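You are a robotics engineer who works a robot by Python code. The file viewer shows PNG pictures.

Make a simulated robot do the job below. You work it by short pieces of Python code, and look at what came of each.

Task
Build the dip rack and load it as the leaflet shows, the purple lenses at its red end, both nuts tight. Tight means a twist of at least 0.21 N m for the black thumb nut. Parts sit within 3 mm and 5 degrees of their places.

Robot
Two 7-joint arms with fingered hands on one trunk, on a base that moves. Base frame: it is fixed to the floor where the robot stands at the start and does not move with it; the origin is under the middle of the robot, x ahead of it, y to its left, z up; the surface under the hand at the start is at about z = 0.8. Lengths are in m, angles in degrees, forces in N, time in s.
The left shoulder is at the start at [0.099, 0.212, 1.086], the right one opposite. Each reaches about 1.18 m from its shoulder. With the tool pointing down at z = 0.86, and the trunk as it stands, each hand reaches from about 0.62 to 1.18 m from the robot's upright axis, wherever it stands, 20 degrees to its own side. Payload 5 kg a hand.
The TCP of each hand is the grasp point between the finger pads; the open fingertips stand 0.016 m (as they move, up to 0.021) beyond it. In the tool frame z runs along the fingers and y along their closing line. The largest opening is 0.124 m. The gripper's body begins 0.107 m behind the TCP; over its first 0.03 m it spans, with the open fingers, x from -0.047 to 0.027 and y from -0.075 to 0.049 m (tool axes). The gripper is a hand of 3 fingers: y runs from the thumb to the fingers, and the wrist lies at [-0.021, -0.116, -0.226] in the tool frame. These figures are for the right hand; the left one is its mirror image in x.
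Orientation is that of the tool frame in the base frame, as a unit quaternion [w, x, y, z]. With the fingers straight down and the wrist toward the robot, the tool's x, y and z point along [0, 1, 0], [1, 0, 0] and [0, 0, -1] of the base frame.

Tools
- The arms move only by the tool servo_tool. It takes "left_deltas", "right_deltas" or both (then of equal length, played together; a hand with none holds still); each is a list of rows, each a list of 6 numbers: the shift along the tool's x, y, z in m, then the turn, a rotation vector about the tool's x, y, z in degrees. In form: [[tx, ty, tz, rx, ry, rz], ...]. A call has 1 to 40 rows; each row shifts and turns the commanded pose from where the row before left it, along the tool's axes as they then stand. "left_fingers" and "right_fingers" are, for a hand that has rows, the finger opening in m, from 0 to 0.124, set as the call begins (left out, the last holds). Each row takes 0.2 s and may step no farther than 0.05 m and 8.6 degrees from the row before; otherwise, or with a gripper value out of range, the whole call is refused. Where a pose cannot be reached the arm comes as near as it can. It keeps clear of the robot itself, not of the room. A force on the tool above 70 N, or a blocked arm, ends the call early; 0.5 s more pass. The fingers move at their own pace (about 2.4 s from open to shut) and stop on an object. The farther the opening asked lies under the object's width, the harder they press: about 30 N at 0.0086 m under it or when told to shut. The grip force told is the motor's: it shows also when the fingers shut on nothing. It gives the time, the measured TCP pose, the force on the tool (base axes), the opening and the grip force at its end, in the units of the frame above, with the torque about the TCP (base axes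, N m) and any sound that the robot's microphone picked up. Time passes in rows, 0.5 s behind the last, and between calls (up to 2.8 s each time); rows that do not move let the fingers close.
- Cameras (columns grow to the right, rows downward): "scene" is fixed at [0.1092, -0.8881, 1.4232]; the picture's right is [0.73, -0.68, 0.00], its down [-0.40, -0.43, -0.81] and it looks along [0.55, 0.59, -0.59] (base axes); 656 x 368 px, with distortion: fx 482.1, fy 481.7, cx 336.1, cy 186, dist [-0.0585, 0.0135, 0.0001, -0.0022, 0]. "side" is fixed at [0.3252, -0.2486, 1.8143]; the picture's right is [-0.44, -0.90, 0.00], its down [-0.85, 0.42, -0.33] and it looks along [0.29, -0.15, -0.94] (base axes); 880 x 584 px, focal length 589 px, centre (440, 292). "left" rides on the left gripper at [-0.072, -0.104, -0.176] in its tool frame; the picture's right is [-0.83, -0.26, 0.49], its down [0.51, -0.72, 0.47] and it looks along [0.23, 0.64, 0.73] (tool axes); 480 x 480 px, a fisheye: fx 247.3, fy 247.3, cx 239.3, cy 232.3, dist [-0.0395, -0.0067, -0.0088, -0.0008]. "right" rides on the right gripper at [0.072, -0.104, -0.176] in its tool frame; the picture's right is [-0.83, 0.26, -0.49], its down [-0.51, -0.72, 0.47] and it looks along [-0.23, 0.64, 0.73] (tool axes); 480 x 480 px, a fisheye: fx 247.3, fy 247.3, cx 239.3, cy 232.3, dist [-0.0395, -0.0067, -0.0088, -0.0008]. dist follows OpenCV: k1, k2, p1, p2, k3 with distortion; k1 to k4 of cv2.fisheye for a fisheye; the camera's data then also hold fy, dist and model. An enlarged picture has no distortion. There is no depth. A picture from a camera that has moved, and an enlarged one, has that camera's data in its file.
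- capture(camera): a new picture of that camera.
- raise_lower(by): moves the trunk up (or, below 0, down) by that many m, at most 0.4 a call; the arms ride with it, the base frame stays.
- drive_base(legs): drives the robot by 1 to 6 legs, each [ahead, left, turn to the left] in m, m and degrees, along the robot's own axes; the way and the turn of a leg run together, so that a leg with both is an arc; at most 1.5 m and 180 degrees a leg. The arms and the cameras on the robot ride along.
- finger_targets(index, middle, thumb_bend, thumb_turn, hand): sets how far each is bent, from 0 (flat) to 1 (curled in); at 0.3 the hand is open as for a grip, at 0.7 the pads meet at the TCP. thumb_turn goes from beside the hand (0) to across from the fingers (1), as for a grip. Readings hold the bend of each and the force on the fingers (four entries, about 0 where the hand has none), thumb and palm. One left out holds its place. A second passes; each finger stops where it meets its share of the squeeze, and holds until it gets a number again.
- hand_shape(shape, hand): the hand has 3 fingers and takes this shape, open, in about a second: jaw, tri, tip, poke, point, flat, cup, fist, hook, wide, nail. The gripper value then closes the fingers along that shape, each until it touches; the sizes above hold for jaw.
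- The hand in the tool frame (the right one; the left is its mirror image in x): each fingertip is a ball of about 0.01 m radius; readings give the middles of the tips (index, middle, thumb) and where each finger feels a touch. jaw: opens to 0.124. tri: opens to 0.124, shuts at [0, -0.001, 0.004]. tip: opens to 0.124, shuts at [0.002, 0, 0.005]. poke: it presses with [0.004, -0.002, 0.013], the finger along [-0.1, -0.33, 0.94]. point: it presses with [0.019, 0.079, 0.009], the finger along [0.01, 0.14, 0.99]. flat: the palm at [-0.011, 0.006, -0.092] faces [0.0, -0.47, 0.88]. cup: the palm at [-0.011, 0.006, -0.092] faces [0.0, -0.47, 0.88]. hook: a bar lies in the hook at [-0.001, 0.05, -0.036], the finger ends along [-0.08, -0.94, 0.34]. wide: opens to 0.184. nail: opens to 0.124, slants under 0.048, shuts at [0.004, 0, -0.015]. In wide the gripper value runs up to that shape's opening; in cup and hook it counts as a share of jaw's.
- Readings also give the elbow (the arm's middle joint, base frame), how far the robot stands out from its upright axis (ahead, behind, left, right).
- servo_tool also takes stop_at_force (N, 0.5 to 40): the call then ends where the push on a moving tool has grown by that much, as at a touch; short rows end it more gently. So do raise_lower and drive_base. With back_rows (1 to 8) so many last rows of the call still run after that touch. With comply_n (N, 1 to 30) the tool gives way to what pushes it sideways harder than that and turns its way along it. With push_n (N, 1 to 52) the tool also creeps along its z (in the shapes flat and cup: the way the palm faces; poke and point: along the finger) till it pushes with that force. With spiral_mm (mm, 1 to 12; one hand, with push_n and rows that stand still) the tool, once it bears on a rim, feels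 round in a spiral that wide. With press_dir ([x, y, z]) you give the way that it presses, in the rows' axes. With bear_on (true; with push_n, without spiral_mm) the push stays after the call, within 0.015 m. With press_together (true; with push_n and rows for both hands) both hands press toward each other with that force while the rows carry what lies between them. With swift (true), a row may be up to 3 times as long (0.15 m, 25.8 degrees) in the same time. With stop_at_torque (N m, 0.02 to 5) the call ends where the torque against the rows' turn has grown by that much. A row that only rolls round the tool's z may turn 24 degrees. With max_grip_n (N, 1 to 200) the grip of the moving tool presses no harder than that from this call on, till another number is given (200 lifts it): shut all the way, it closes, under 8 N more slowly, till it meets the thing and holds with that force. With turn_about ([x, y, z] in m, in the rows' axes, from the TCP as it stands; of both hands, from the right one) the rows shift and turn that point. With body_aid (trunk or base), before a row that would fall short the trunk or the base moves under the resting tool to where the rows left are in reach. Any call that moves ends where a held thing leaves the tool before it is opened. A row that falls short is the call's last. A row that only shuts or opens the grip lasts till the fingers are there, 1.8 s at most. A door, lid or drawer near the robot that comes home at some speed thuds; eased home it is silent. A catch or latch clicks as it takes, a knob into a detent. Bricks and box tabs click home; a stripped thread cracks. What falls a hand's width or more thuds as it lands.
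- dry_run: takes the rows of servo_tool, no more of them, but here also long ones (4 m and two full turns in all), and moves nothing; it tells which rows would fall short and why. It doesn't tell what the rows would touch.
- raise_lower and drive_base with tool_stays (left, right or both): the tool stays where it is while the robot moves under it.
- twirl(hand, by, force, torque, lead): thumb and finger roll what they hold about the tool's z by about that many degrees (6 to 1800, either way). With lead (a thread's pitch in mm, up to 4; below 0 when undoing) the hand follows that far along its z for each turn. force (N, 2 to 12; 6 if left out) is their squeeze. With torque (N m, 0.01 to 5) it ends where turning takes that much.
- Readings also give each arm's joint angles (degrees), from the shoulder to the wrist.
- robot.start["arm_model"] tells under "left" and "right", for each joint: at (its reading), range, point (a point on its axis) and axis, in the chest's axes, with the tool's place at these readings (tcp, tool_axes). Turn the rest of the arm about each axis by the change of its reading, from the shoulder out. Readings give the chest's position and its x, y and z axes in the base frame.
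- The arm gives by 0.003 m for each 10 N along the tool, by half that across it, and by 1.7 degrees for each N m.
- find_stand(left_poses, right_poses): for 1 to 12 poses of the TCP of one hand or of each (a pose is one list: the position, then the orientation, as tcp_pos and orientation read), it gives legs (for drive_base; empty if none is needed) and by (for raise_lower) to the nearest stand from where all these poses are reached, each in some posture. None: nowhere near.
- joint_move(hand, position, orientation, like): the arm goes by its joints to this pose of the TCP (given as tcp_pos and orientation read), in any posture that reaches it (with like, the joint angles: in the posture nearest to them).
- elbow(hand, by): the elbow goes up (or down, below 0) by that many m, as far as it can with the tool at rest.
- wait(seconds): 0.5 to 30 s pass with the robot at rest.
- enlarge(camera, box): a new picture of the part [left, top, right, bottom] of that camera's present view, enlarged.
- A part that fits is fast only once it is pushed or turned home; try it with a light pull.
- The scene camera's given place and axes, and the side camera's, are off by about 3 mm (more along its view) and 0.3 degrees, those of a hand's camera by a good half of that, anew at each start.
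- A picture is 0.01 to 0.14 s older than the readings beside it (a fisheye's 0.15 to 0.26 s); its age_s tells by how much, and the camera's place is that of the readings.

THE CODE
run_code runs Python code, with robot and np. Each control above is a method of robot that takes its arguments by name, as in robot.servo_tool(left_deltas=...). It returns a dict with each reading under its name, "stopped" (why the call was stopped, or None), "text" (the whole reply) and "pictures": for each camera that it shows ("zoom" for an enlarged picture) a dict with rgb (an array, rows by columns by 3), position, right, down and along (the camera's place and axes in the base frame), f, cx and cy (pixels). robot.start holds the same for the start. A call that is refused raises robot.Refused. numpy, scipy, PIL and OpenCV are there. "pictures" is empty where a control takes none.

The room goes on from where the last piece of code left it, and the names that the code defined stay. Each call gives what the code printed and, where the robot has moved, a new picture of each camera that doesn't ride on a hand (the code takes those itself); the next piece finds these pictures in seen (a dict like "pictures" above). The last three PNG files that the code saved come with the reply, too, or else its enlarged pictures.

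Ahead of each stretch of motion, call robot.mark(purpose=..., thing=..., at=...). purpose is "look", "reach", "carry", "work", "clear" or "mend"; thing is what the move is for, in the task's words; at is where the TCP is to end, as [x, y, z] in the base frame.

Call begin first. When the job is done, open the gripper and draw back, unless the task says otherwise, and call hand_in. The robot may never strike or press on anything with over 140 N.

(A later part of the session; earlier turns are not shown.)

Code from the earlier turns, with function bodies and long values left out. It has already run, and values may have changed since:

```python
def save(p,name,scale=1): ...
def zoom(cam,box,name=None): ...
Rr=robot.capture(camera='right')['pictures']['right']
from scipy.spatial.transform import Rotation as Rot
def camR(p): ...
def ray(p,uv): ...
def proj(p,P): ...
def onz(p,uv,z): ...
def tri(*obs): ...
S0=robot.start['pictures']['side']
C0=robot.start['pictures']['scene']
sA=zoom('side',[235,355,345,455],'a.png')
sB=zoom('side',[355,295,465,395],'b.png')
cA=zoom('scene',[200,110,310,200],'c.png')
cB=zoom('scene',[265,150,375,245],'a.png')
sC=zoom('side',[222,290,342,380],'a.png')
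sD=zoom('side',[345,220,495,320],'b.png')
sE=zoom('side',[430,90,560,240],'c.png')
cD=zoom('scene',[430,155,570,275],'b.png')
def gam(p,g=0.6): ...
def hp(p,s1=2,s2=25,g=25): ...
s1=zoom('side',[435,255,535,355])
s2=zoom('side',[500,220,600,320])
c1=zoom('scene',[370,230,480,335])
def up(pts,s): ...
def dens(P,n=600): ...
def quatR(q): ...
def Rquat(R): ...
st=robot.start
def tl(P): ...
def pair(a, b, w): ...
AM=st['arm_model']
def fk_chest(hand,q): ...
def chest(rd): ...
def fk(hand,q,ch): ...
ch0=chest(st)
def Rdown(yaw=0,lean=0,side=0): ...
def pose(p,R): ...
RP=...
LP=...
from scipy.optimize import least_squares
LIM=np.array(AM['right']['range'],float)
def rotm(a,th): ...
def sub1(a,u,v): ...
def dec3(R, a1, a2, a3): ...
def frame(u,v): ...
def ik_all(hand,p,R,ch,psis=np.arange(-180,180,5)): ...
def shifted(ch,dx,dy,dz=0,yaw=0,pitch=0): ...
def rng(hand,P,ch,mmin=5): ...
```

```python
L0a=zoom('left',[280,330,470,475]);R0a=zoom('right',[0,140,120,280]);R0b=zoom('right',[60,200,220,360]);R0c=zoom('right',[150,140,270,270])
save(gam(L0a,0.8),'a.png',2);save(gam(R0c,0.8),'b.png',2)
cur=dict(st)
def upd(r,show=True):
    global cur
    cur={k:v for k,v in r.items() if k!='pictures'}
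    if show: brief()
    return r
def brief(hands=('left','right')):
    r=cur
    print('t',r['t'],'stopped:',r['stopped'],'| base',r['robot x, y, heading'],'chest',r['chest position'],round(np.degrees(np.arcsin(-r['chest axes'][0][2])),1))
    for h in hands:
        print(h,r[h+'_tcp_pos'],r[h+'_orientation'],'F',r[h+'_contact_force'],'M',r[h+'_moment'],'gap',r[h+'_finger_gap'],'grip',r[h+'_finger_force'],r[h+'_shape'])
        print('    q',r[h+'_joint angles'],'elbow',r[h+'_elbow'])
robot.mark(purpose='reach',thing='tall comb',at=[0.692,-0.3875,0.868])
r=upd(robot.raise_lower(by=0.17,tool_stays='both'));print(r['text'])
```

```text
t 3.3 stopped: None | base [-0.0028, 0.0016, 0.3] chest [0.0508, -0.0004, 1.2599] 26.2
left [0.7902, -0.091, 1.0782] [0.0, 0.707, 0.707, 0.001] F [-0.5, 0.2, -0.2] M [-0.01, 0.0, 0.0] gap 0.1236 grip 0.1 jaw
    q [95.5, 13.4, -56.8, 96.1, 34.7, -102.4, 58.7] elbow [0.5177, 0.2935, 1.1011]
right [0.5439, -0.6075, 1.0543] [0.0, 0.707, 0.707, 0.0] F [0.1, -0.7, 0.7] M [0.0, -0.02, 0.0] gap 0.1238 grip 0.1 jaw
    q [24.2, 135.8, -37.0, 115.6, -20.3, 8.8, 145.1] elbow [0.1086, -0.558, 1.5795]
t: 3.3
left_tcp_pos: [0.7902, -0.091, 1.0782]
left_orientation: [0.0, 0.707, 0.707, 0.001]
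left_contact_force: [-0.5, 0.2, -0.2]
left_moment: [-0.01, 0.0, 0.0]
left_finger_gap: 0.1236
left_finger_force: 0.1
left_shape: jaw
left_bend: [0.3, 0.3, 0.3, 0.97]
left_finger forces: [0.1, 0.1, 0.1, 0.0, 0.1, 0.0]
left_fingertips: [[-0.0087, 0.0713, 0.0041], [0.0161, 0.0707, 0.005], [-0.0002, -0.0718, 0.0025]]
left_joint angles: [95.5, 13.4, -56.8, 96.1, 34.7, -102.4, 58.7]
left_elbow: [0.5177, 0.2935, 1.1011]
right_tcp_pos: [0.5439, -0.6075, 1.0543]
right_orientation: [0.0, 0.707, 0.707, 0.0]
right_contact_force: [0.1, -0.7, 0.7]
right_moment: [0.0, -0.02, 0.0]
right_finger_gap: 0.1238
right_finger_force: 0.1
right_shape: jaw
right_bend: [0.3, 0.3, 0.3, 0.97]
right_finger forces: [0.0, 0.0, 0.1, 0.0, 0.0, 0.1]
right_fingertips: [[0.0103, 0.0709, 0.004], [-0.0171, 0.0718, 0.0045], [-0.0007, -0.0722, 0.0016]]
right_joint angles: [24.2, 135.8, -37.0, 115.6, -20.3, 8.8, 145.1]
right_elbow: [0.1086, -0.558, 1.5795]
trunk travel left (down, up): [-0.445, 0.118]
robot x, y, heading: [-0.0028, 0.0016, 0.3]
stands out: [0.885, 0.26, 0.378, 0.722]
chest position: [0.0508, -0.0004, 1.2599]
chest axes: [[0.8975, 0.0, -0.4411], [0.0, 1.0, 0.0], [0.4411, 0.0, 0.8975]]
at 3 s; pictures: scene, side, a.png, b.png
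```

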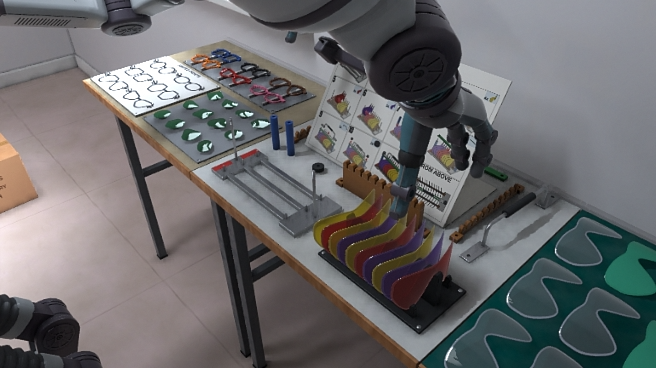

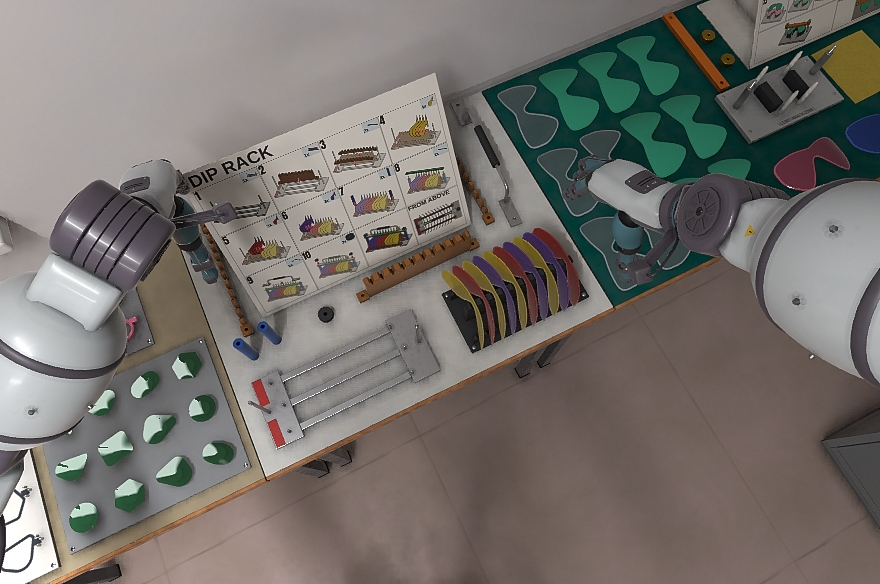

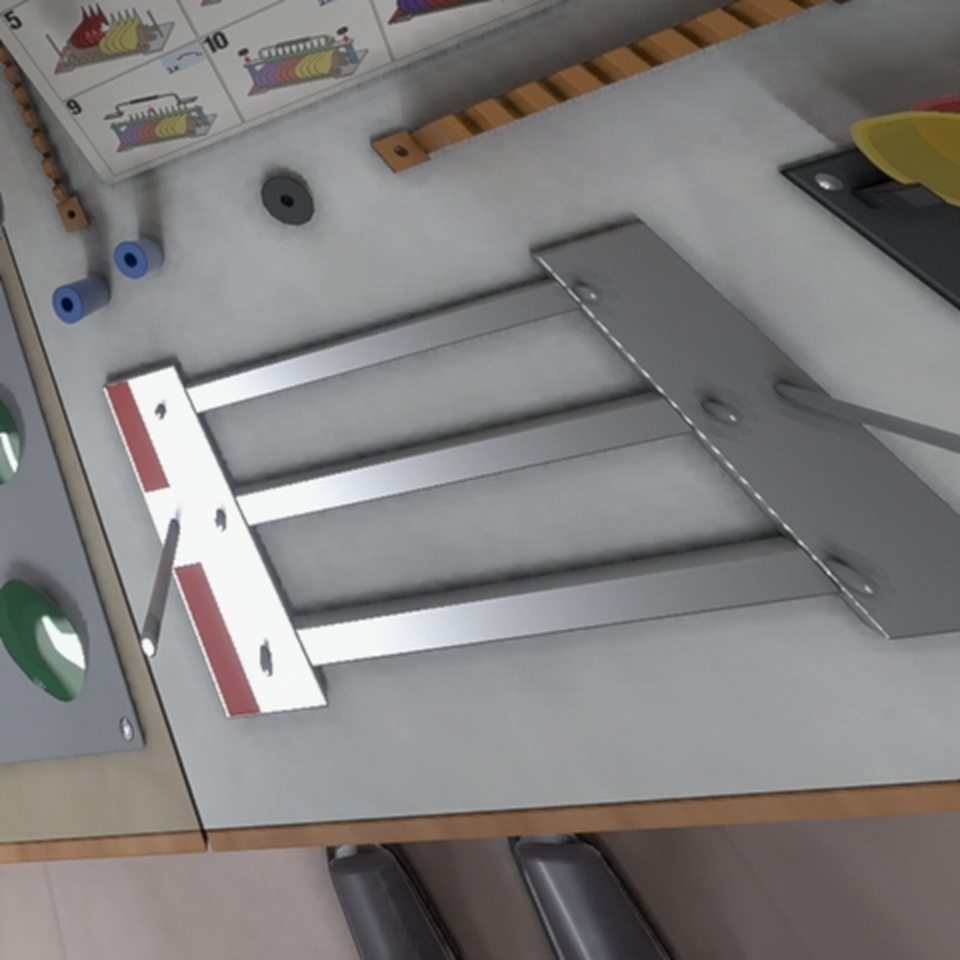

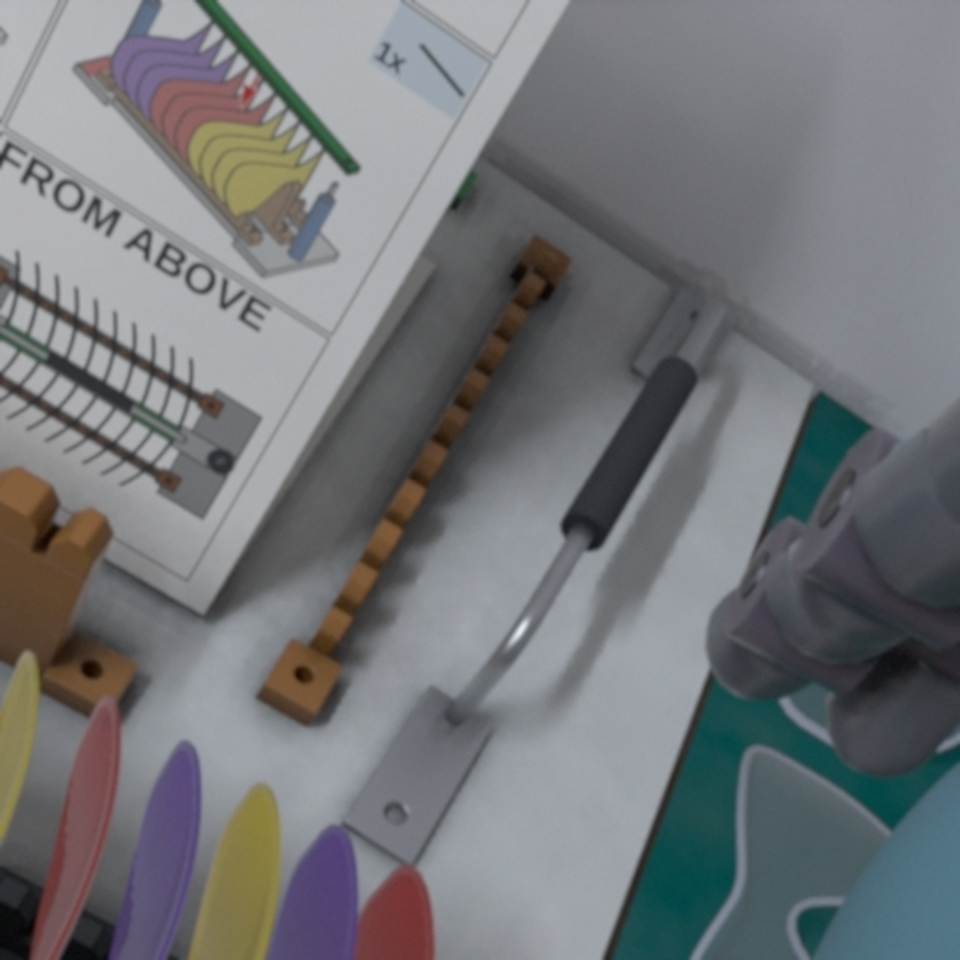

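```python
ch1=chest(cur)
LP[4]=pose((0.965,-0.15,0.82),Rdown(-60,25,0))
for dx in(0,-0.05,-0.1):
    for dy in(-0.12,-0.2,-0.28):
        ch=shifted(ch1,dx,dy)
        print(dx,dy,'R',' '.join(rng('right',P,ch) for P in RP))
        print('            L',' '.join(rng('left',P,ch) for P in LP))
cW=zoom('scene',[20,20,160,110]);save(gam(cW,0.8),'a.png',1.5)
```

```text
0 -0.12 R   0-140/26   0-130/10   0-120/ 7   0-120/26  50-130/38  20-130/28  30-130/25   0-140/68  20-120/30
            L   0-110/50   0-140/12   0-130/24  50-130/ 8   0-130/42
0 -0.2 R   0-130/25   0-130/14   0-130/11   0-120/38  40-130/39  10-130/31  30-130/29   0-130/64  20-120/35
            L   0-110/45   0-130/ 7   0-120/22  40-130/ 6   0-130/45
0 -0.28 R   0-130/26   0-140/20   0-140/18   0-120/42  40-130/33  10-140/36  20-140/34   0-130/62  20-120/41
            L   0-110/40    none      0-130/22  20-140/ 6   0-130/47
-0.05 -0.12 R   0-130/33   0-130/17   0-130/13    none     50-130/38  20-130/35  30-130/33   0-130/62    none   
            L   0-100/45   0-140/18   0-130/32  40-130/15   0-140/26
-0.05 -0.2 R   0-120/32   0-130/20   0-130/17    none     40-130/43  10-130/39  20-130/37   0-130/64   0-120/26
            L   0-100/41   0-130/12   0-130/30  20-120/12   0-140/27
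-0.05 -0.28 R   0-130/33   0-140/26   0-140/23   0-120/24  40-130/41   0-130/44  20-130/42   0-130/59   0-120/36
            L   0-100/36   0-120/ 9   0-130/29  10-130/12   0-140/23
-0.1 -0.12 R   0-130/41   0-130/23   0-130/19    none     50-130/36  20-130/43  30-130/41   0-130/48    none   
            L   0-100/17   0-140/23   0-130/39   0-130/21    none   
-0.1 -0.2 R   0-130/40   0-130/27   0-130/23    none     40-130/42  10-130/47  20-130/45   0-130/53    none   
            L    none      0-130/18   0-130/37   0-120/20    none   
-0.1 -0.28 R   0-130/41   0-140/32   0-140/29    none     40-130/47   0-130/43  10-130/43   0-130/54    none   
            L    none      0-120/15   0-130/37   0-130/19    none
at 3 s; pictures: a.png
```

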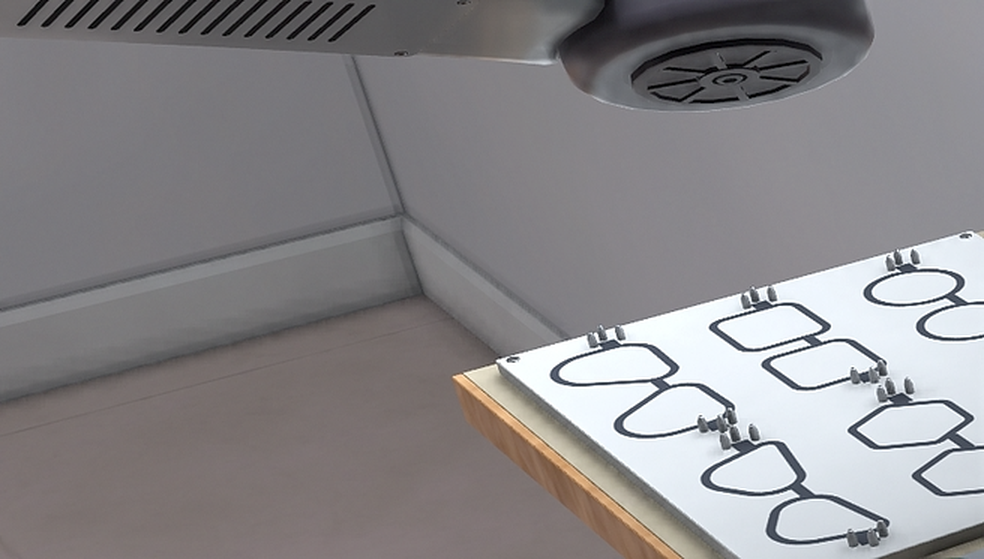

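```python
for uv in[(422,294),(505,358)]: print(onz(cW,up(uv,1.5),0))
r=upd(robot.drive_base(legs=[[-0.03,-0.22,0]],tool_stays='both'))
```

```text
[1.0325 3.076  0.    ]
[1.0347 2.7951 0.    ]
t 6.3 stopped: None | base [-0.0158, -0.1109, 0.0] chest [0.0381, -0.1094, 1.2599] 26.2
left [0.7918, -0.0888, 1.0793] [0.0, 0.707, 0.707, 0.001] F [0.0, -0.5, 0.4] M [-0.05, 0.01, -0.01] gap 0.1236 grip 0.0 jaw
    q [93.3, 23.7, -52.5, 100.4, 38.2, -99.9, 53.0] elbow [0.4772, 0.2669, 1.0965]
right [0.5456, -0.6053, 1.0541] [0.0, 0.707, 0.707, 0.0] F [0.3, 0.4, 0.4] M [0.01, -0.02, 0.03] gap 0.1238 grip 0.1 jaw
    q [16.6, 145.1, -28.7, 125.6, -12.9, -1.3, 149.0] elbow [0.1491, -0.605, 1.6232]
at 6 s; pictures: scene, side
```

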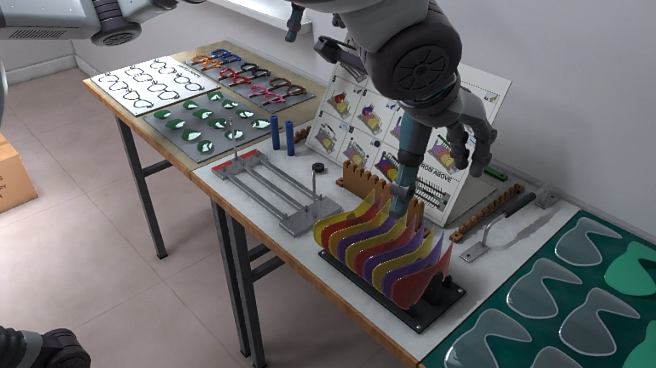

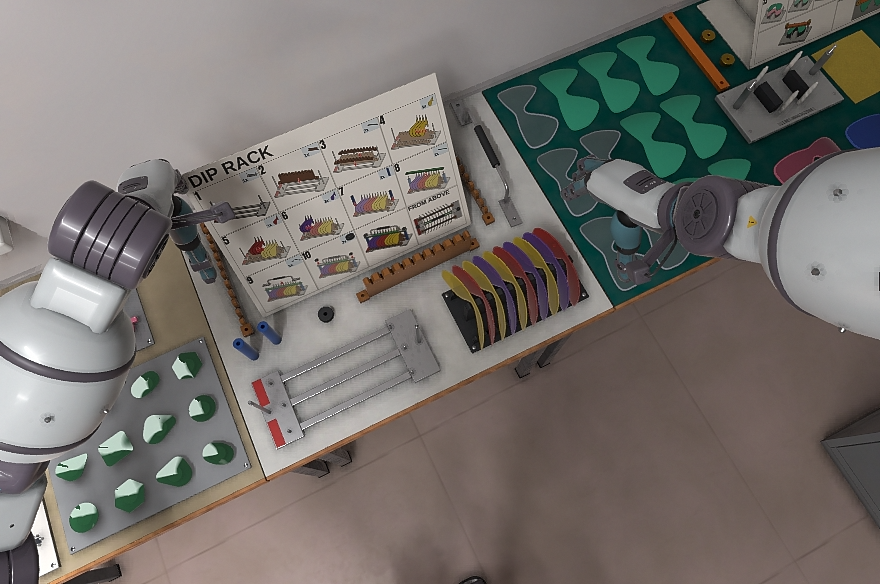

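```python
print(r['text'][-400:])
def best(hand,p,R,psi,ch=None,branch=-1):
    ch=ch or chest(cur)
    s=[x for x in ik_all(hand,p,R,ch,[psi]) if x[1][5]*branch>0]
    return max(s,key=lambda x:x[2]) if s else None
def simjoint(hand,q1,n=11):
    q0=np.array(cur[hand+'_joint angles'])
    for t in np.linspace(0,1,n):
        p,R,pts,_=fk(hand,q0+(q1-q0)*t,chest(cur));print(round(t,1),p.round(3),'z',R[:,2].round(2),'y',R[:,1].round(2),'elbow',pts[3].round(2),'wrist',pts[5].round(2))
for psi in (50,70,90):
    b=best('right',(0.68,-0.39,0.98),Rdown(1.2),psi);print(psi,b[1].round(0),b[2])
b=best('right',(0.68,-0.39,0.98),Rdown(1.2),70);simjoint('right',b[1])
```

```text
, -0.0722, 0.0016]]
right_joint angles: [16.6, 145.1, -28.7, 125.6, -12.9, -1.3, 149.0]
right_elbow: [0.1491, -0.605, 1.6232]
trunk travel left (down, up): [-0.444, 0.119]
robot x, y, heading: [-0.0158, -0.1109, 0.0]
stands out: [0.9, 0.26, 0.469, 0.62]
chest position: [0.0381, -0.1094, 1.2599]
chest axes: [[0.8969, 0.0, -0.4422], [-0.0001, 1.0, -0.0002], [0.4422, 0.0003, 0.8969]]
cut short: leg 1
50 [ 59.  46. -22. 121.  40. -93.  35.] 21.754653581255724
70 [ 74.  60. -45. 121.  49. -81.  48.] 23.366576903464306
90 [109.  67. -88. 121.  54. -67.  60.] 23.366576903464306
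0.0 [ 0.547 -0.607  1.054] z [-0.  0. -1.] y [ 1. -0. -0.] elbow [ 0.15 -0.61  1.62] wrist [ 0.43 -0.63  1.28]
0.1 [ 0.576 -0.63   1.067] z [ 0.19  0.02 -0.98] y [ 0.98 -0.06  0.19] elbow [ 0.11 -0.66  1.58] wrist [ 0.42 -0.65  1.27]
0.2 [ 0.599 -0.653  1.074] z [ 0.33  0.01 -0.94] y [ 0.93 -0.14  0.33] elbow [ 0.08 -0.71  1.53] wrist [ 0.41 -0.66  1.25]
0.3 [ 0.616 -0.672  1.07 ] z [ 0.42 -0.02 -0.91] y [ 0.88 -0.22  0.42] elbow [ 0.06 -0.75  1.47] wrist [ 0.41 -0.66  1.22]
0.4 [ 0.63  -0.681  1.056] z [ 0.46 -0.05 -0.89] y [ 0.84 -0.3   0.45] elbow [ 0.05 -0.77  1.41] wrist [ 0.42 -0.66  1.2 ]
0.5 [ 0.644 -0.675  1.034] z [ 0.45 -0.07 -0.89] y [ 0.82 -0.36  0.44] elbow [ 0.06 -0.79  1.34] wrist [ 0.44 -0.64  1.18]
0.6 [ 0.657 -0.649  1.009] z [ 0.4  -0.06 -0.92] y [ 0.84 -0.39  0.39] elbow [ 0.08 -0.8   1.27] wrist [ 0.46 -0.61  1.17]
0.7 [ 0.67  -0.605  0.986] z [ 0.32 -0.03 -0.95] y [ 0.87 -0.38  0.31] elbow [ 0.11 -0.8   1.21] wrist [ 0.49 -0.57  1.16]
0.8 [ 0.68  -0.543  0.972] z [ 0.22 -0.   -0.98] y [ 0.93 -0.31  0.21] elbow [ 0.16 -0.78  1.16] wrist [ 0.52 -0.53  1.17]
0.9 [ 0.684 -0.469  0.969] z [ 0.11  0.02 -0.99] y [ 0.98 -0.17  0.1 ] elbow [ 0.21 -0.76  1.12] wrist [ 0.54 -0.47  1.18]
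1.0 [ 0.68 -0.39  0.98] z [-0. -0. -1.] y [ 1.    0.02 -0.  ] elbow [ 0.27 -0.72  1.1 ] wrist [ 0.56 -0.41  1.21]
at 6 s; pictures: none, as the robot has not moved
```

```python
def jmove(hand,p,R,psi,branch=-1):
    b=best(hand,p,R,psi,branch=branch)
    return upd(robot.joint_move(hand=hand,position=[float(x) for x in p],orientation=[float(x) for x in Rquat(R)],like=[float(x) for x in b[1]]))
r=jmove('right',(0.682,-0.3875,0.99),Rdown(1.2),65)
r=upd(robot.drive_base(legs=[[-0.015,-0.11,0]],tool_stays='both'));print(r['text'][-60:])
R1=robot.capture(camera='right')['pictures']['right'];save(R1,'a.png',2)
```

```text
t 12.0 stopped: None | base [-0.0159, -0.111, 0.0] chest [0.0377, -0.1098, 1.2598] 26.2
left [0.7899, -0.09, 1.0782] [0.0, 0.707, 0.707, 0.001] F [0.1, 0.0, -0.6] M [0.02, 0.02, -0.01] gap 0.1236 grip 0.2 jaw
    q [93.4, 23.7, -52.5, 100.4, 38.2, -99.9, 53.0] elbow [0.4808, 0.2692, 1.0945]
right [0.6822, -0.3885, 0.9899] [0.001, 0.699, 0.716, 0.0] F [0.1, -0.1, 0.1] M [0.03, 0.0, 0.0] gap 0.1238 grip 0.1 jaw
    q [70.7, 56.7, -38.5, 120.4, 47.4, -84.7, 45.0] elbow [0.2725, -0.7083, 1.0713]
t 15.0 stopped: None | base [-0.0308, -0.2178, 0.3] chest [0.0214, -0.2159, 1.2593] 26.2
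left [0.7884, -0.0854, 1.0782] [0.0, 0.706, 0.708, 0.001] F [-0.1, -0.6, 0.3] M [-0.01, -0.04, -0.02] gap 0.1236 grip 0.0 jaw
    q [90.9, 33.2, -47.9, 101.3, 42.3, -95.6, 46.0] elbow [0.425, 0.2376, 1.0959]
right [0.6821, -0.3837, 0.9903] [0.0, 0.699, 0.716, 0.0] F [-0.4, 0.1, 0.6] M [0.01, 0.03, 0.01] gap 0.1238 grip 0.0 jaw
    q [76.3, 44.0, -45.0, 119.2, 40.1, -93.1, 50.8] elbow [0.3335, -0.7414, 1.0388]
-0.4416], [-0.0024, 1.0, -0.0003], [0.4416, 0.0013, 0.8972]]
at 15 s; pictures: scene, side, a.png
```

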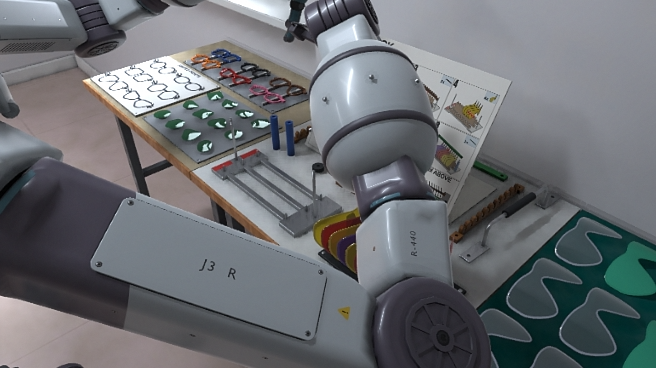

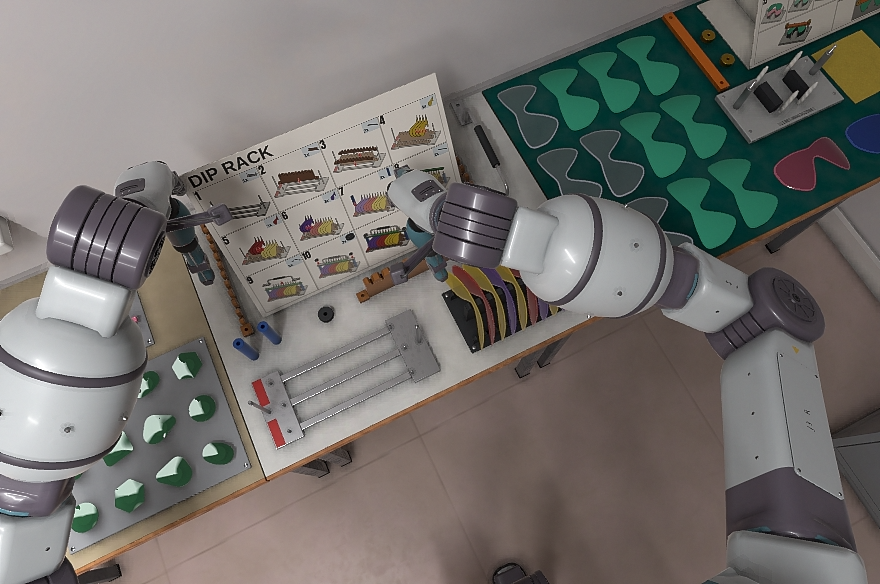

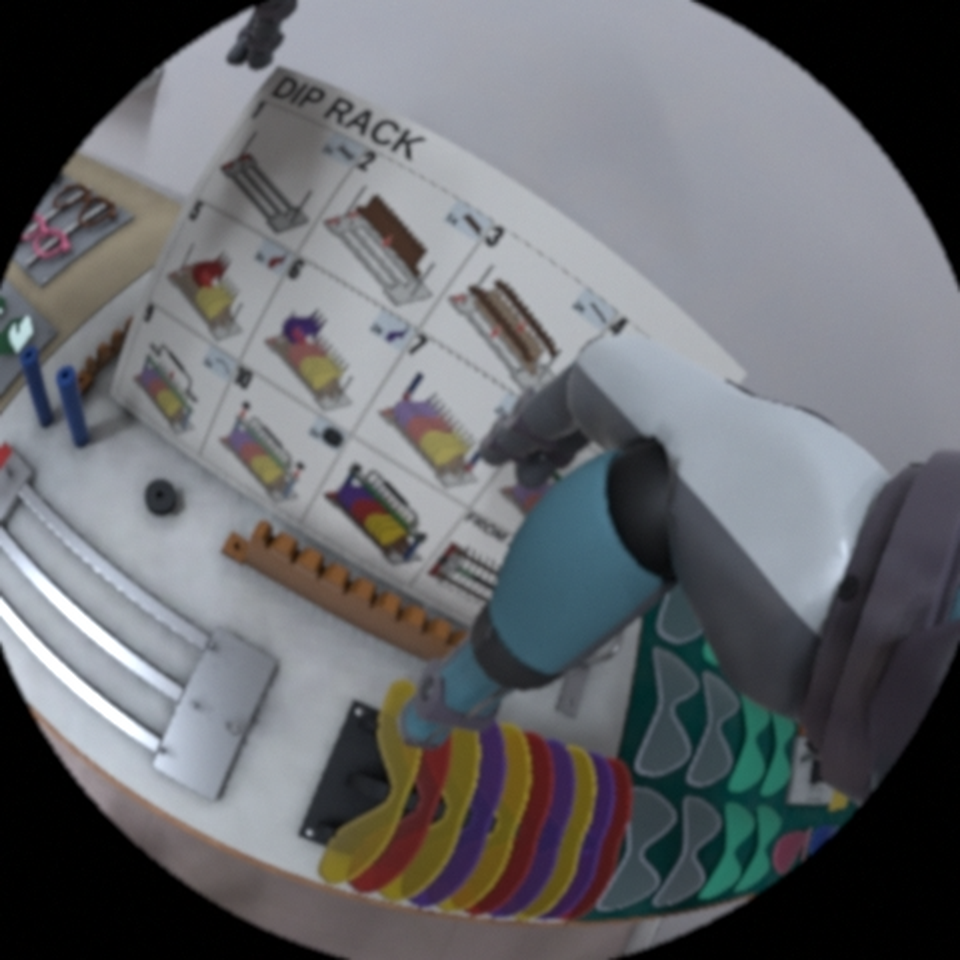

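```python
R1a=zoom('right',[65,305,150,405]);save(gam(R1a,0.9),'a.png',2)
R1b=zoom('right',[60,225,160,310]);save(gam(R1b,0.9),'b.png',2)
R1c=zoom('right',[140,335,230,450]);save(gam(R1c,0.6),'c.png',2)
```

```text
at 15 s; pictures: a.png, b.png, c.png
```

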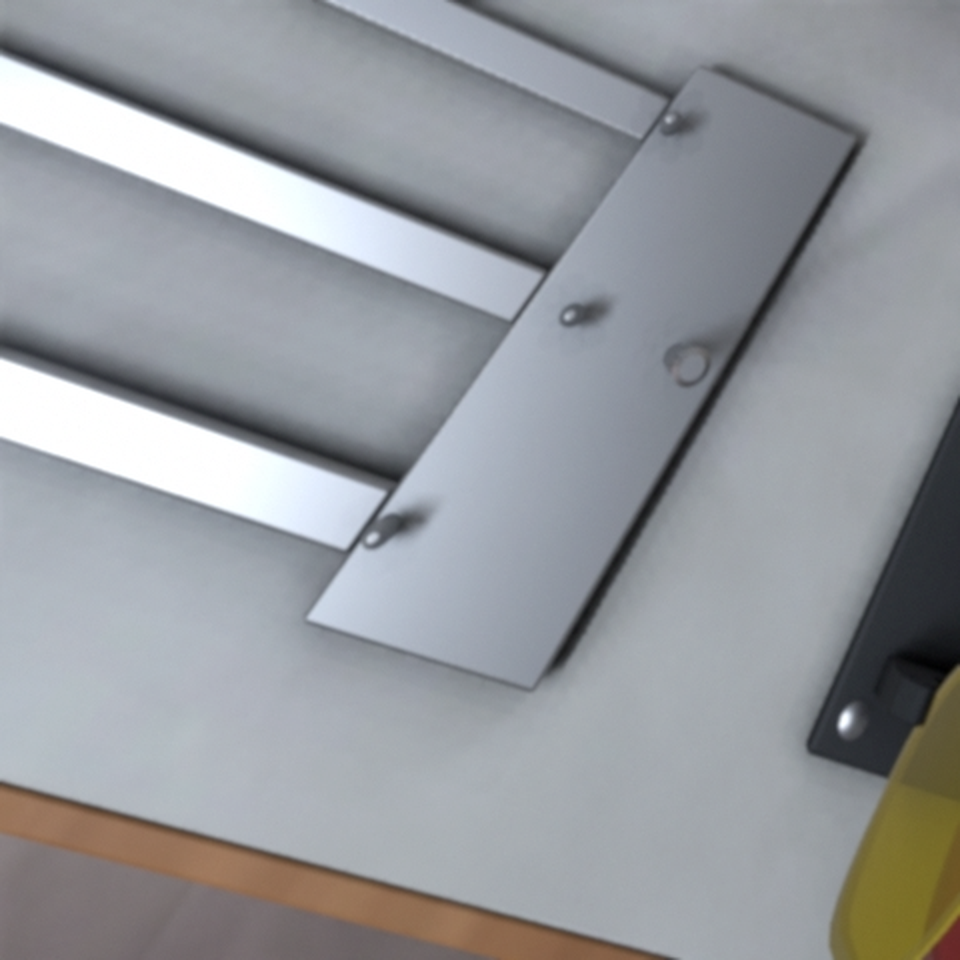

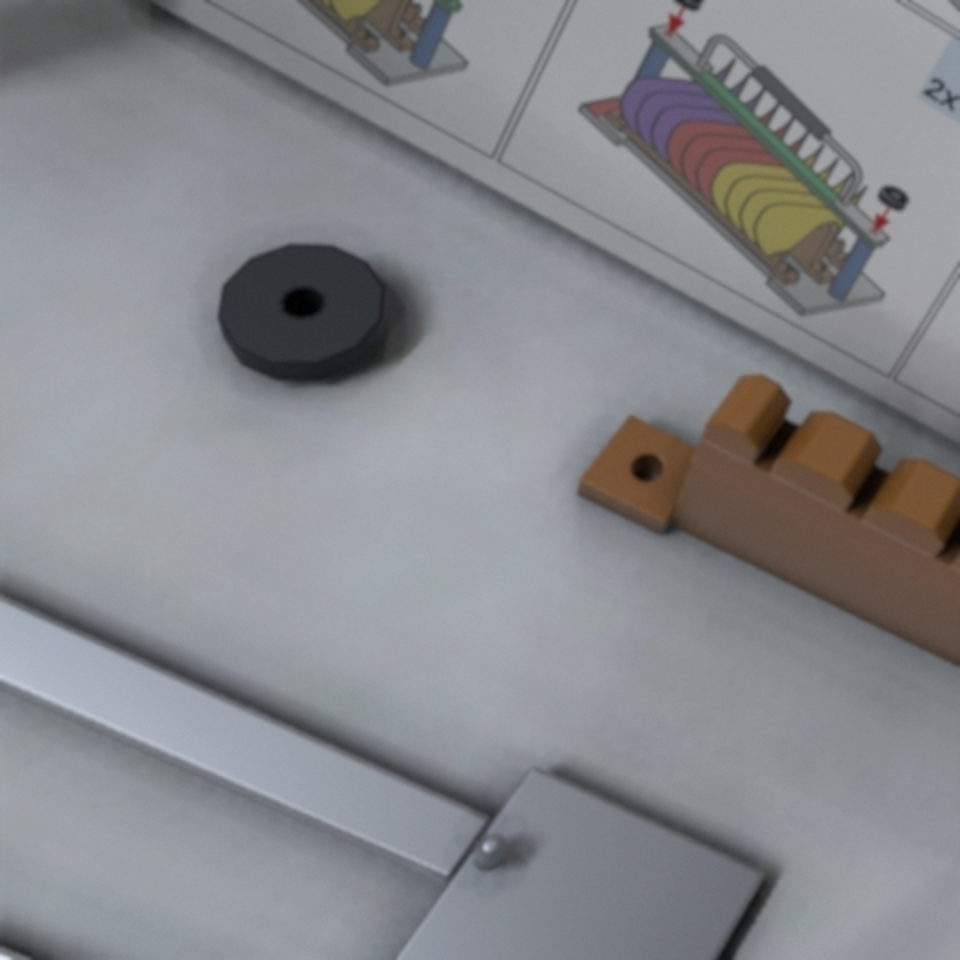

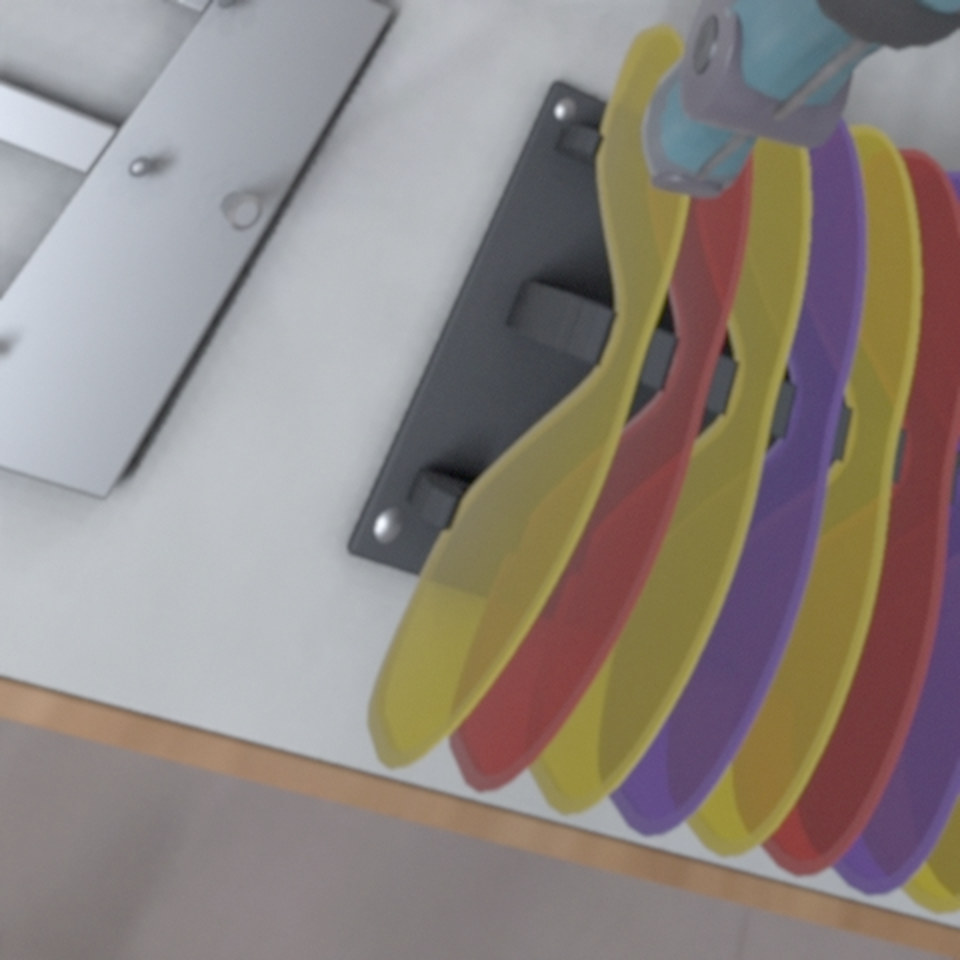

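```python
OBS=[]  # (cam, viewid, pic, pointname, uv)
def ob(cam,vid,pic,scale,**kw):
    for k,uv in kw.items(): OBS.append((cam,vid,pic,k,up(uv,scale) if scale!=1 else np.array(uv,float)))
ob('side',None,sA,1,rodL=(204,277),pinLf=(316,158),pinLm=(396,286),pinLn=(428,441),cLno=(362,548),cLfo=(214,163),cLfi=(372,91),cLni=(521,471))
ob('side',None,sB,1,rodR=(478,171),pinRf=(323,178),pinRm=(409,299),pinRn=(451,444),cRno=(617,436),cRfo=(443,83),cRni=(468,510),cRfi=(297,150))
ob('side',None,sC,1,sp1=(156,347),sp2=(314,237),nut1=(721,155),lowLn=(208,257))
ob('side',None,sD,1,tallL=(105,441),tallR=(749,137))
ob('side',None,sE,1,lowRn=(414,497),hdN=(516,504),hdF=(296,59))
ob('side',None,s1,1.3,scLf=(283,305),scLn=(489,701))
ob('side',None,s2,1.3,scRn=(830,565),scRf=(605,193))
ob('scene',None,cA,1,rodL=(226,36),pinLf=(338,170),pinLm=(278,205),pinLn=(199,231),cLno=(147,242),cLfo=(333,160),sp1=(407,28),sp2=(470,51),nut1=(589,232))
ob('scene',None,cB,1,rodR=(302,82),pinRf=(331,172),pinRm=(273,215),pinRn=(193,247),cRno=(229,330),cRfo=(413,221),cRni=(167,282),cRfi=(351,180),tallL=(411,120),nut1=(321,61))
ob('scene',None,cD,1,lowRn=(189,247),hdN=(227,309),hdF=(490,129))
ob('scene',None,c1,1.8,scRn=(549,613),scRf=(813,384),lowRn=(786,35),hdN=(863,162))
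ob('left','L0',L0a,2,sp1=(67,304),sp2=(131,259),nut1=(287,200),tallL=(401,151),lowLn=(71,214),rodL=(149,647),cLno=(229,716),cLni=(326,705),cLfo=(105,384),cLfi=(174,366),cRfi=(532,253),cRfo=(636,219),cRni=(889,637),scLf=(828,181))
ob('right','R0',R0c,2,lowRn=(303,674),hdN=(396,812),tallR=(92,669))
ob('right','R1',R1a,2,rodR=(690,366),pinRf=(670,121),pinRm=(569,316),pinRn=(372,538),cRni=(305,619),cRno=(532,689),cRfo=(859,137),cRfi=(703,66),scLn=(851,721))
ob('right','R1',R1b,2,nut1=(302,302),tallL=(647,467),cRfi=(534,770),cRfo=(765,877))
ob('right','R1',R1c,2,scLf=(565,110),scLn=(387,525),rodR=(243,210))
CORR={c:np.zeros(6) for c in('side','scene','left','right')}
def corrected(p,x):
    R=camR(p);q=dict(p);q['position']=np.array(p['position'])+R.T@x[:3]
    Rn=Rot.from_rotvec(x[3:]).as_matrix().T@R;q['right'],q['down'],q['along']=Rn;return q
def fix(cam,p): return corrected(p,CORR[cam])
PT={}
def bundle(verbose=True,extra=None):
    cams=list(CORR);names=sorted({o[3] for o in OBS});names=[n for n in names if len({(o[0],o[1]) for o in OBS if o[3]==n})>1]
    vids=sorted({o[1] for o in OBS if o[1]});obs=[o for o in OBS if o[3] in names]
    X0=np.array([tri(*[(o[2],o[4]) for o in obs if o[3]==n])[0] for n in names])
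    def unpack(x):
        C=x[:24].reshape(4,6);V=x[24:24+6*len(vids)].reshape(-1,6);P=x[24+6*len(vids):].reshape(-1,3);return C,V,P
    groups={}
    for o in obs: groups.setdefault(id(o[2]),[]).append(o)
    def res(x,det=False):
        C,V,P=unpack(x);out=[];D=[]
        for g in groups.values():
            o=g[0];c=C[cams.index(o[0])].copy()
            if o[1]: c=c+V[vids.index(o[1])]
            pp=corrected(o[2],c);e=proj(pp,[P[names.index(k[3])] for k in g])-np.array([k[4] for k in g])
            out.append((e/(1.2 if not o[1] else 1.0)).ravel());D+=[(k[0],k[1],k[3],ee.round(1)) for k,ee in zip(g,e)]
        if det: return D
        for i,c in enumerate(cams):
            s=1 if i<2 else 0.6
            out.append(C[i,:3]/(s*np.array([0.002,0.002,0.004])));out.append(C[i,3:]/(s*np.radians(0.2)))
        out.append((V[:,:3]/0.0004).ravel());out.append((V[:,3:]/np.radians(0.06)).ravel())
        if extra: out.append(extra({c:C[i] for i,c in enumerate(cams)},dict(zip(names,P))))
        return np.concatenate(out)
    x0=np.r_[np.zeros(24+6*len(vids)),X0.ravel()]
    s=least_squares(res,x0,x_scale=0.001,loss='soft_l1',f_scale=2,max_nfev=40)
    C,V,P=unpack(s.x)
    for i,c in enumerate(cams): CORR[c]=C[i].copy();print(c,(C[i,:3]*1000).round(1),np.degrees(C[i,3:]).round(2))
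    for i,v in enumerate(vids): print(v,(V[i,:3]*1000).round(1),np.degrees(V[i,3:]).round(2))
    PT.update(dict(zip(names,P)))
    cov=np.linalg.inv(s.jac.T@s.jac);sd=np.sqrt(np.diag(cov))[24+6*len(vids):].reshape(-1,3)
    if verbose:
        for n,p,d in zip(names,P,sd): print(n,p,(d*1000).round(1))
    print('big',[d for d in res(s.x,True) if np.abs(d[3]).max()>2.5],'rms',np.sqrt(np.mean([d[3]**2 for d in res(s.x,True)])))
bundle()
```

```text
side [-1.3  2.5 -1.1] [ 0.04 -0.21 -0.08]
scene [1.1 0.8 2.6] [-0.29 -0.16  0.12]
left [ 0.2 -0.2  1.6] [0.07 0.06 0.02]
right [ 0.7 -0.1 -2.8] [-0.01 -0.09 -0.05]
L0 [ 0. -0.  0.] [0.02 0.01 0.01]
R0 [-0.2  0.1 -0.1] [-0.03 -0.03 -0.01]
R1 [ 0.2 -0.2 -0. ] [ 0.03  0.01 -0.01]
cLfi [ 0.6333 -0.0845  0.8108] [1.6 1.4 3.5]
cLfo [ 0.6337 -0.0354  0.8115] [1.6 1.5 2.9]
cLni [ 0.5117 -0.0831  0.8112] [1.4 1.3 2.7]
cLno [ 0.5118 -0.0348  0.8108] [1.4 1.4 2.7]
cRfi [ 0.6332 -0.2876  0.8103] [1.4 1.1 2.4]
cRfo [ 0.6331 -0.3365  0.8107] [1.4 1.1 2.5]
cRni [ 0.5107 -0.2874  0.8114] [1.4 1.1 2.3]
cRno [ 0.511  -0.3358  0.8112] [1.4 1.1 2.2]
hdF [ 0.9864 -0.6106  0.8052] [2.6 1.7 3. ]
hdN [ 0.7085 -0.59    0.8058] [1.8 1.4 2.5]
lowLn [ 0.7273 -0.06    0.8102] [2.4 1.7 5.4]
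lowRn [ 0.7315 -0.5457  0.811 ] [1.8 1.4 2.5]
nut1 [ 0.6902 -0.1969  0.8158] [1.6 1.2 2.5]
pinLf [ 0.6176 -0.0654  0.8257] [1.5 1.4 2.8]
pinLm [ 0.5728 -0.0728  0.8258] [1.5 1.4 2.7]
pinLn [ 0.5281 -0.0651  0.8256] [1.5 1.4 2.7]
pinRf [ 0.6165 -0.2904  0.8267] [1.4 1.1 2.4]
pinRm [ 0.5717 -0.2976  0.8266] [1.4 1.1 2.3]
pinRn [ 0.5271 -0.2901  0.8265] [1.4 1.1 2.3]
rodL [ 0.5726 -0.0457  0.9205] [1.4 1.4 2.4]
rodR [ 0.5721 -0.3243  0.921 ] [1.3 1.  2. ]
scLf [ 0.6278 -0.4067  0.8102] [1.5 1.2 2.5]
scLn [ 0.5208 -0.4065  0.8083] [1.4 1.2 2.5]
scRf [ 0.6278 -0.6301  0.8075] [1.6 1.5 2.4]
scRn [ 0.5201 -0.6297  0.8079] [1.5 1.5 2.3]
sp1 [ 0.6797 -0.0548  0.8883] [1.6 1.4 2.6]
sp2 [ 0.689  -0.1003  0.8885] [1.6 1.3 2.6]
tallL [ 0.6937 -0.2702  0.8119] [1.6 1.1 2.5]
tallR [ 0.697  -0.4951  0.8115] [1.8 1.3 2.9]
big [('left', 'L0', 'cRfo', array([3. , 1.2]))] rms 0.6090230627070627
at 15 s; pictures: none, as the robot has not moved
```

```python
from scipy.spatial.transform import Slerp
def tcp(h): return np.array(cur[h+'_tcp_pos']),quatR(cur[h+'_orientation'])
def plan(h,wps,step=0.035,rstep=7.0,round_=0.03,n=None,start=None):
    """poses along a corner-rounded path through wps [(p,R)], eased at both ends"""
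    p0,R0_=start or tcp(h);P=[p0]+[np.array(w[0],float) for w in wps];Rs=[R0_]
    for w in wps: Rs.append(w[1] if w[1] is not None else Rs[-1])
    seg=[max(np.linalg.norm(P[i+1]-P[i])/step,np.degrees(Rot.from_matrix(Rs[i].T@Rs[i+1]).magnitude())/rstep,1e-6) for i in range(len(P)-1)]
    T=np.r_[0,np.cumsum(seg)];sl=Slerp(T,Rot.from_matrix(np.array(Rs)));P=np.array(P)
    def lin(t): return np.array([np.interp(t,T,P[:,k]) for k in range(3)])
    def pos(t):
        for i in range(1,len(P)-1):
            la=np.linalg.norm(P[i]-P[i-1]);lb=np.linalg.norm(P[i+1]-P[i])
            if min(la,lb)<1e-5: continue
            r=min(round_,0.45*la,0.45*lb);ta=T[i]-seg[i-1]*r/la;tb=T[i]+seg[i]*r/lb
            if ta<t<tb:
                u=(t-ta)/(T[i]-ta)*0.5 if t<T[i] else 0.5+0.5*(t-T[i])/(tb-T[i])
                return (1-u)**2*lin(ta)+2*u*(1-u)*P[i]+u*u*lin(tb)
        return lin(t)
    N=n or int(np.ceil(T[-1]+1.6)) if T[-1]>0.3 or n else 1
    w=np.ones(N)
    if N>=5: w[0]=w[-1]=0.35;w[1]=w[-2]=0.8
    elif N>=3: w[0]=w[-1]=0.5
    ts=np.clip(np.cumsum(w)/w.sum()*T[-1],0,T[-1])
    return [(p0,R0_)]+[(pos(t),sl(t).as_matrix()) for t in ts]
def torows(ps):
    return [[float(x) for x in np.r_[a[1].T@(b[0]-a[0]),np.degrees(Rot.from_matrix(a[1].T@b[1]).as_rotvec())]] for a,b in zip(ps[:-1],ps[1:])]
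def go(h,wps,fingers=None,step=0.035,rstep=7.0,round_=0.03,n=None,hold=0,dry=False,show=True,start=None,**kw):
    rows=torows(plan(h,wps,step,rstep,round_,n,start))+[[0.]*6]*hold
    if dry: t=robot.dry_run(**{h+'_deltas':rows})['text'];print(len(rows),t);return t
    a={h+'_deltas':rows}
    if fingers is not None: a[h+'_fingers']=float(fingers)
    r=robot.servo_tool(**a,**kw);upd(r,False)
    if show: brief([h]);tail(r)
    return r
def rel(h,d,n=1,fingers=None,hold=0,rot=(0,0,0),show=True,**kw):
    """shift by d (base axes) from the commanded pose, in n equal rows"""
    p,R=tcp(h);ps=[(p+np.array(d)*k/n,Rot.from_rotvec(np.radians(rot)*k/n).as_matrix()@R) for k in range(n+1)]
    a={h+'_deltas':torows(ps)+[[0.]*6]*hold}
    if fingers is not None: a[h+'_fingers']=float(fingers)
    r=robot.servo_tool(**a,**kw);upd(r,False)
    if show: brief([h]);tail(r)
    return r
def tail(r):
    t=r['text'].split('\n');i=[k for k,l in enumerate(t) if l.startswith('chest axes')]
    ex=t[i[0]+1:] if i else []
    ex+=[l for l in t if 'touch' in l or 'sound' in l or 'mean' in l]
    if ex: print('   >>',list(dict.fromkeys(ex)))
def tips(h):
    p,R=tcp(h);T=np.array(cur[h+'_fingertips']);print(h,'tips tool',T.tolist(),'\n   base',(p+T@R.T).round(4).tolist(),'forces',cur[h+'_finger forces'])
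TC=(PT['tallL']+PT['tallR'])/2;d=PT['tallL']-PT['tallR'];yawT=np.degrees(np.arctan2(-d[0],d[1]));print(TC,yawT,np.linalg.norm(d))
robot.mark(purpose='reach',thing='tall comb',at=[TC[0],TC[1]+0.003,0.853])
r=go('right',[((TC[0],TC[1]+0.003,0.915),Rdown(yawT))],fingers=0.036,n=9)
tips('right')
R2=robot.capture(camera='right')['pictures']['right'];save(R2,'a.png',2)
```

```text
[ 0.6953 -0.3826  0.8117] 0.8373288032076622 0.2249518841583415
t 17.2 stopped: None | base [-0.0308, -0.2179, 0.3] chest [0.0214, -0.2164, 1.2593] 26.2
right [0.6955, -0.3805, 0.9141] [0.0, 0.703, 0.711, -0.001] F [0.9, 0.0, 0.8] M [0.02, 0.0, 0.02] gap 0.036 grip 0.1 jaw
    q [70.9, 43.0, -47.3, 115.6, 34.1, -86.8, 50.7] elbow [0.3166, -0.7367, 1.0044]
right tips tool [[0.008, 0.0272, 0.005], [-0.0149, 0.0276, 0.0046], [-0.0003, -0.0282, 0.0035]] 
   base [[0.7226, -0.3722, 0.9091], [0.7233, -0.3951, 0.9095], [0.6673, -0.3811, 0.9106]] forces [0.0, 0.0, 0.0, 0.0, 0.1, 0.0]
at 17 s; pictures: scene, side, a.png
```

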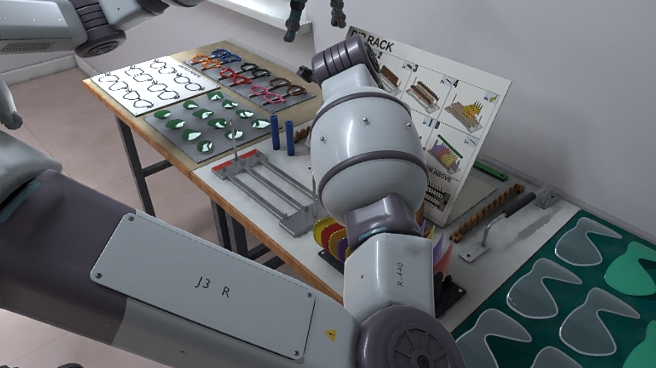

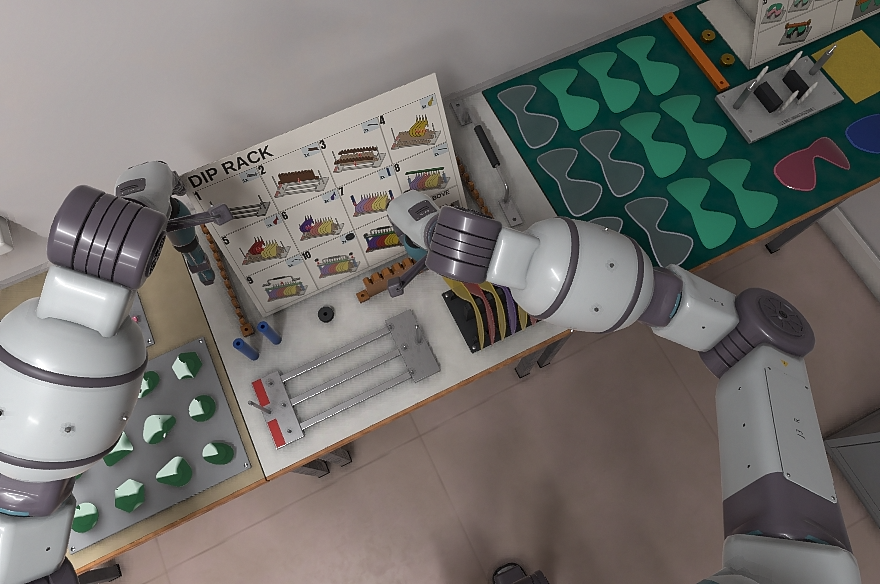

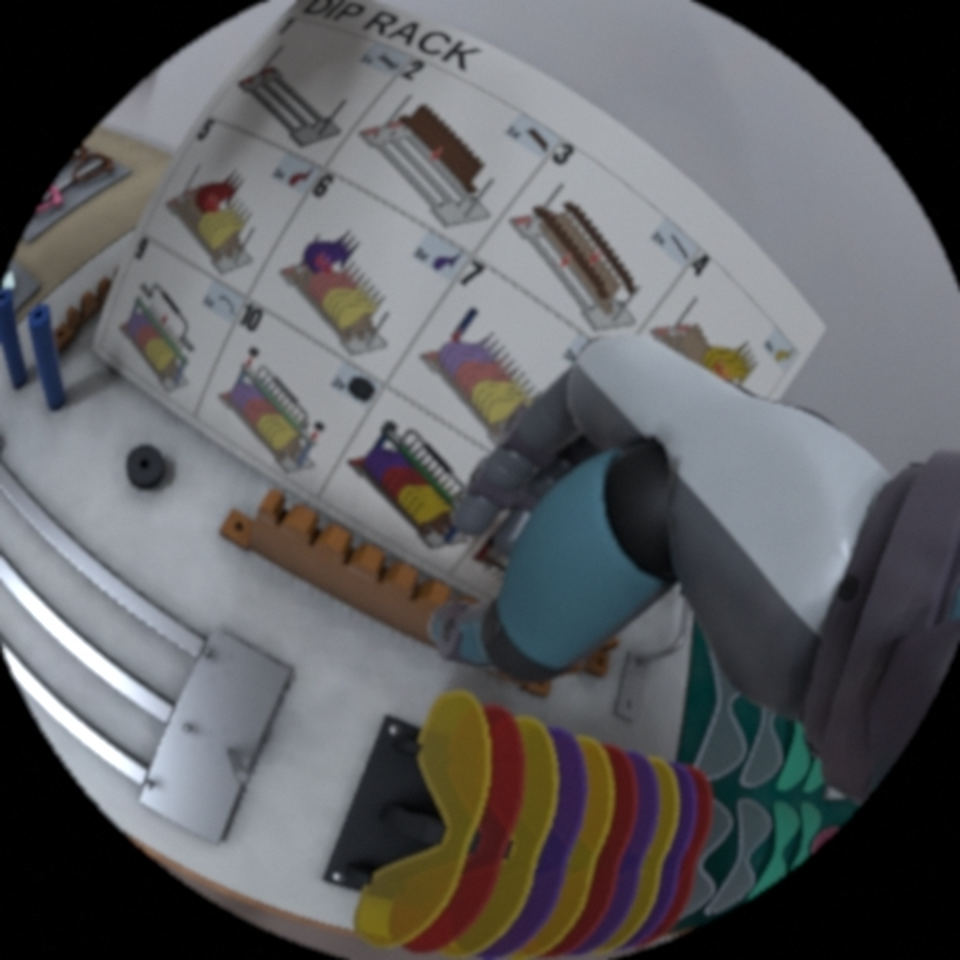

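```python
R2a=zoom('right',[60,310,150,425]);save(gam(R2a,0.9),'a.png',2)
R2b=zoom('right',[55,205,165,295]);save(gam(R2b,0.9),'b.png',2)
R2c=zoom('right',[160,230,330,400]);save(gam(R2c,0.7),'c.png',2)
```

```text
at 17 s; pictures: a.png, b.png, c.png
```

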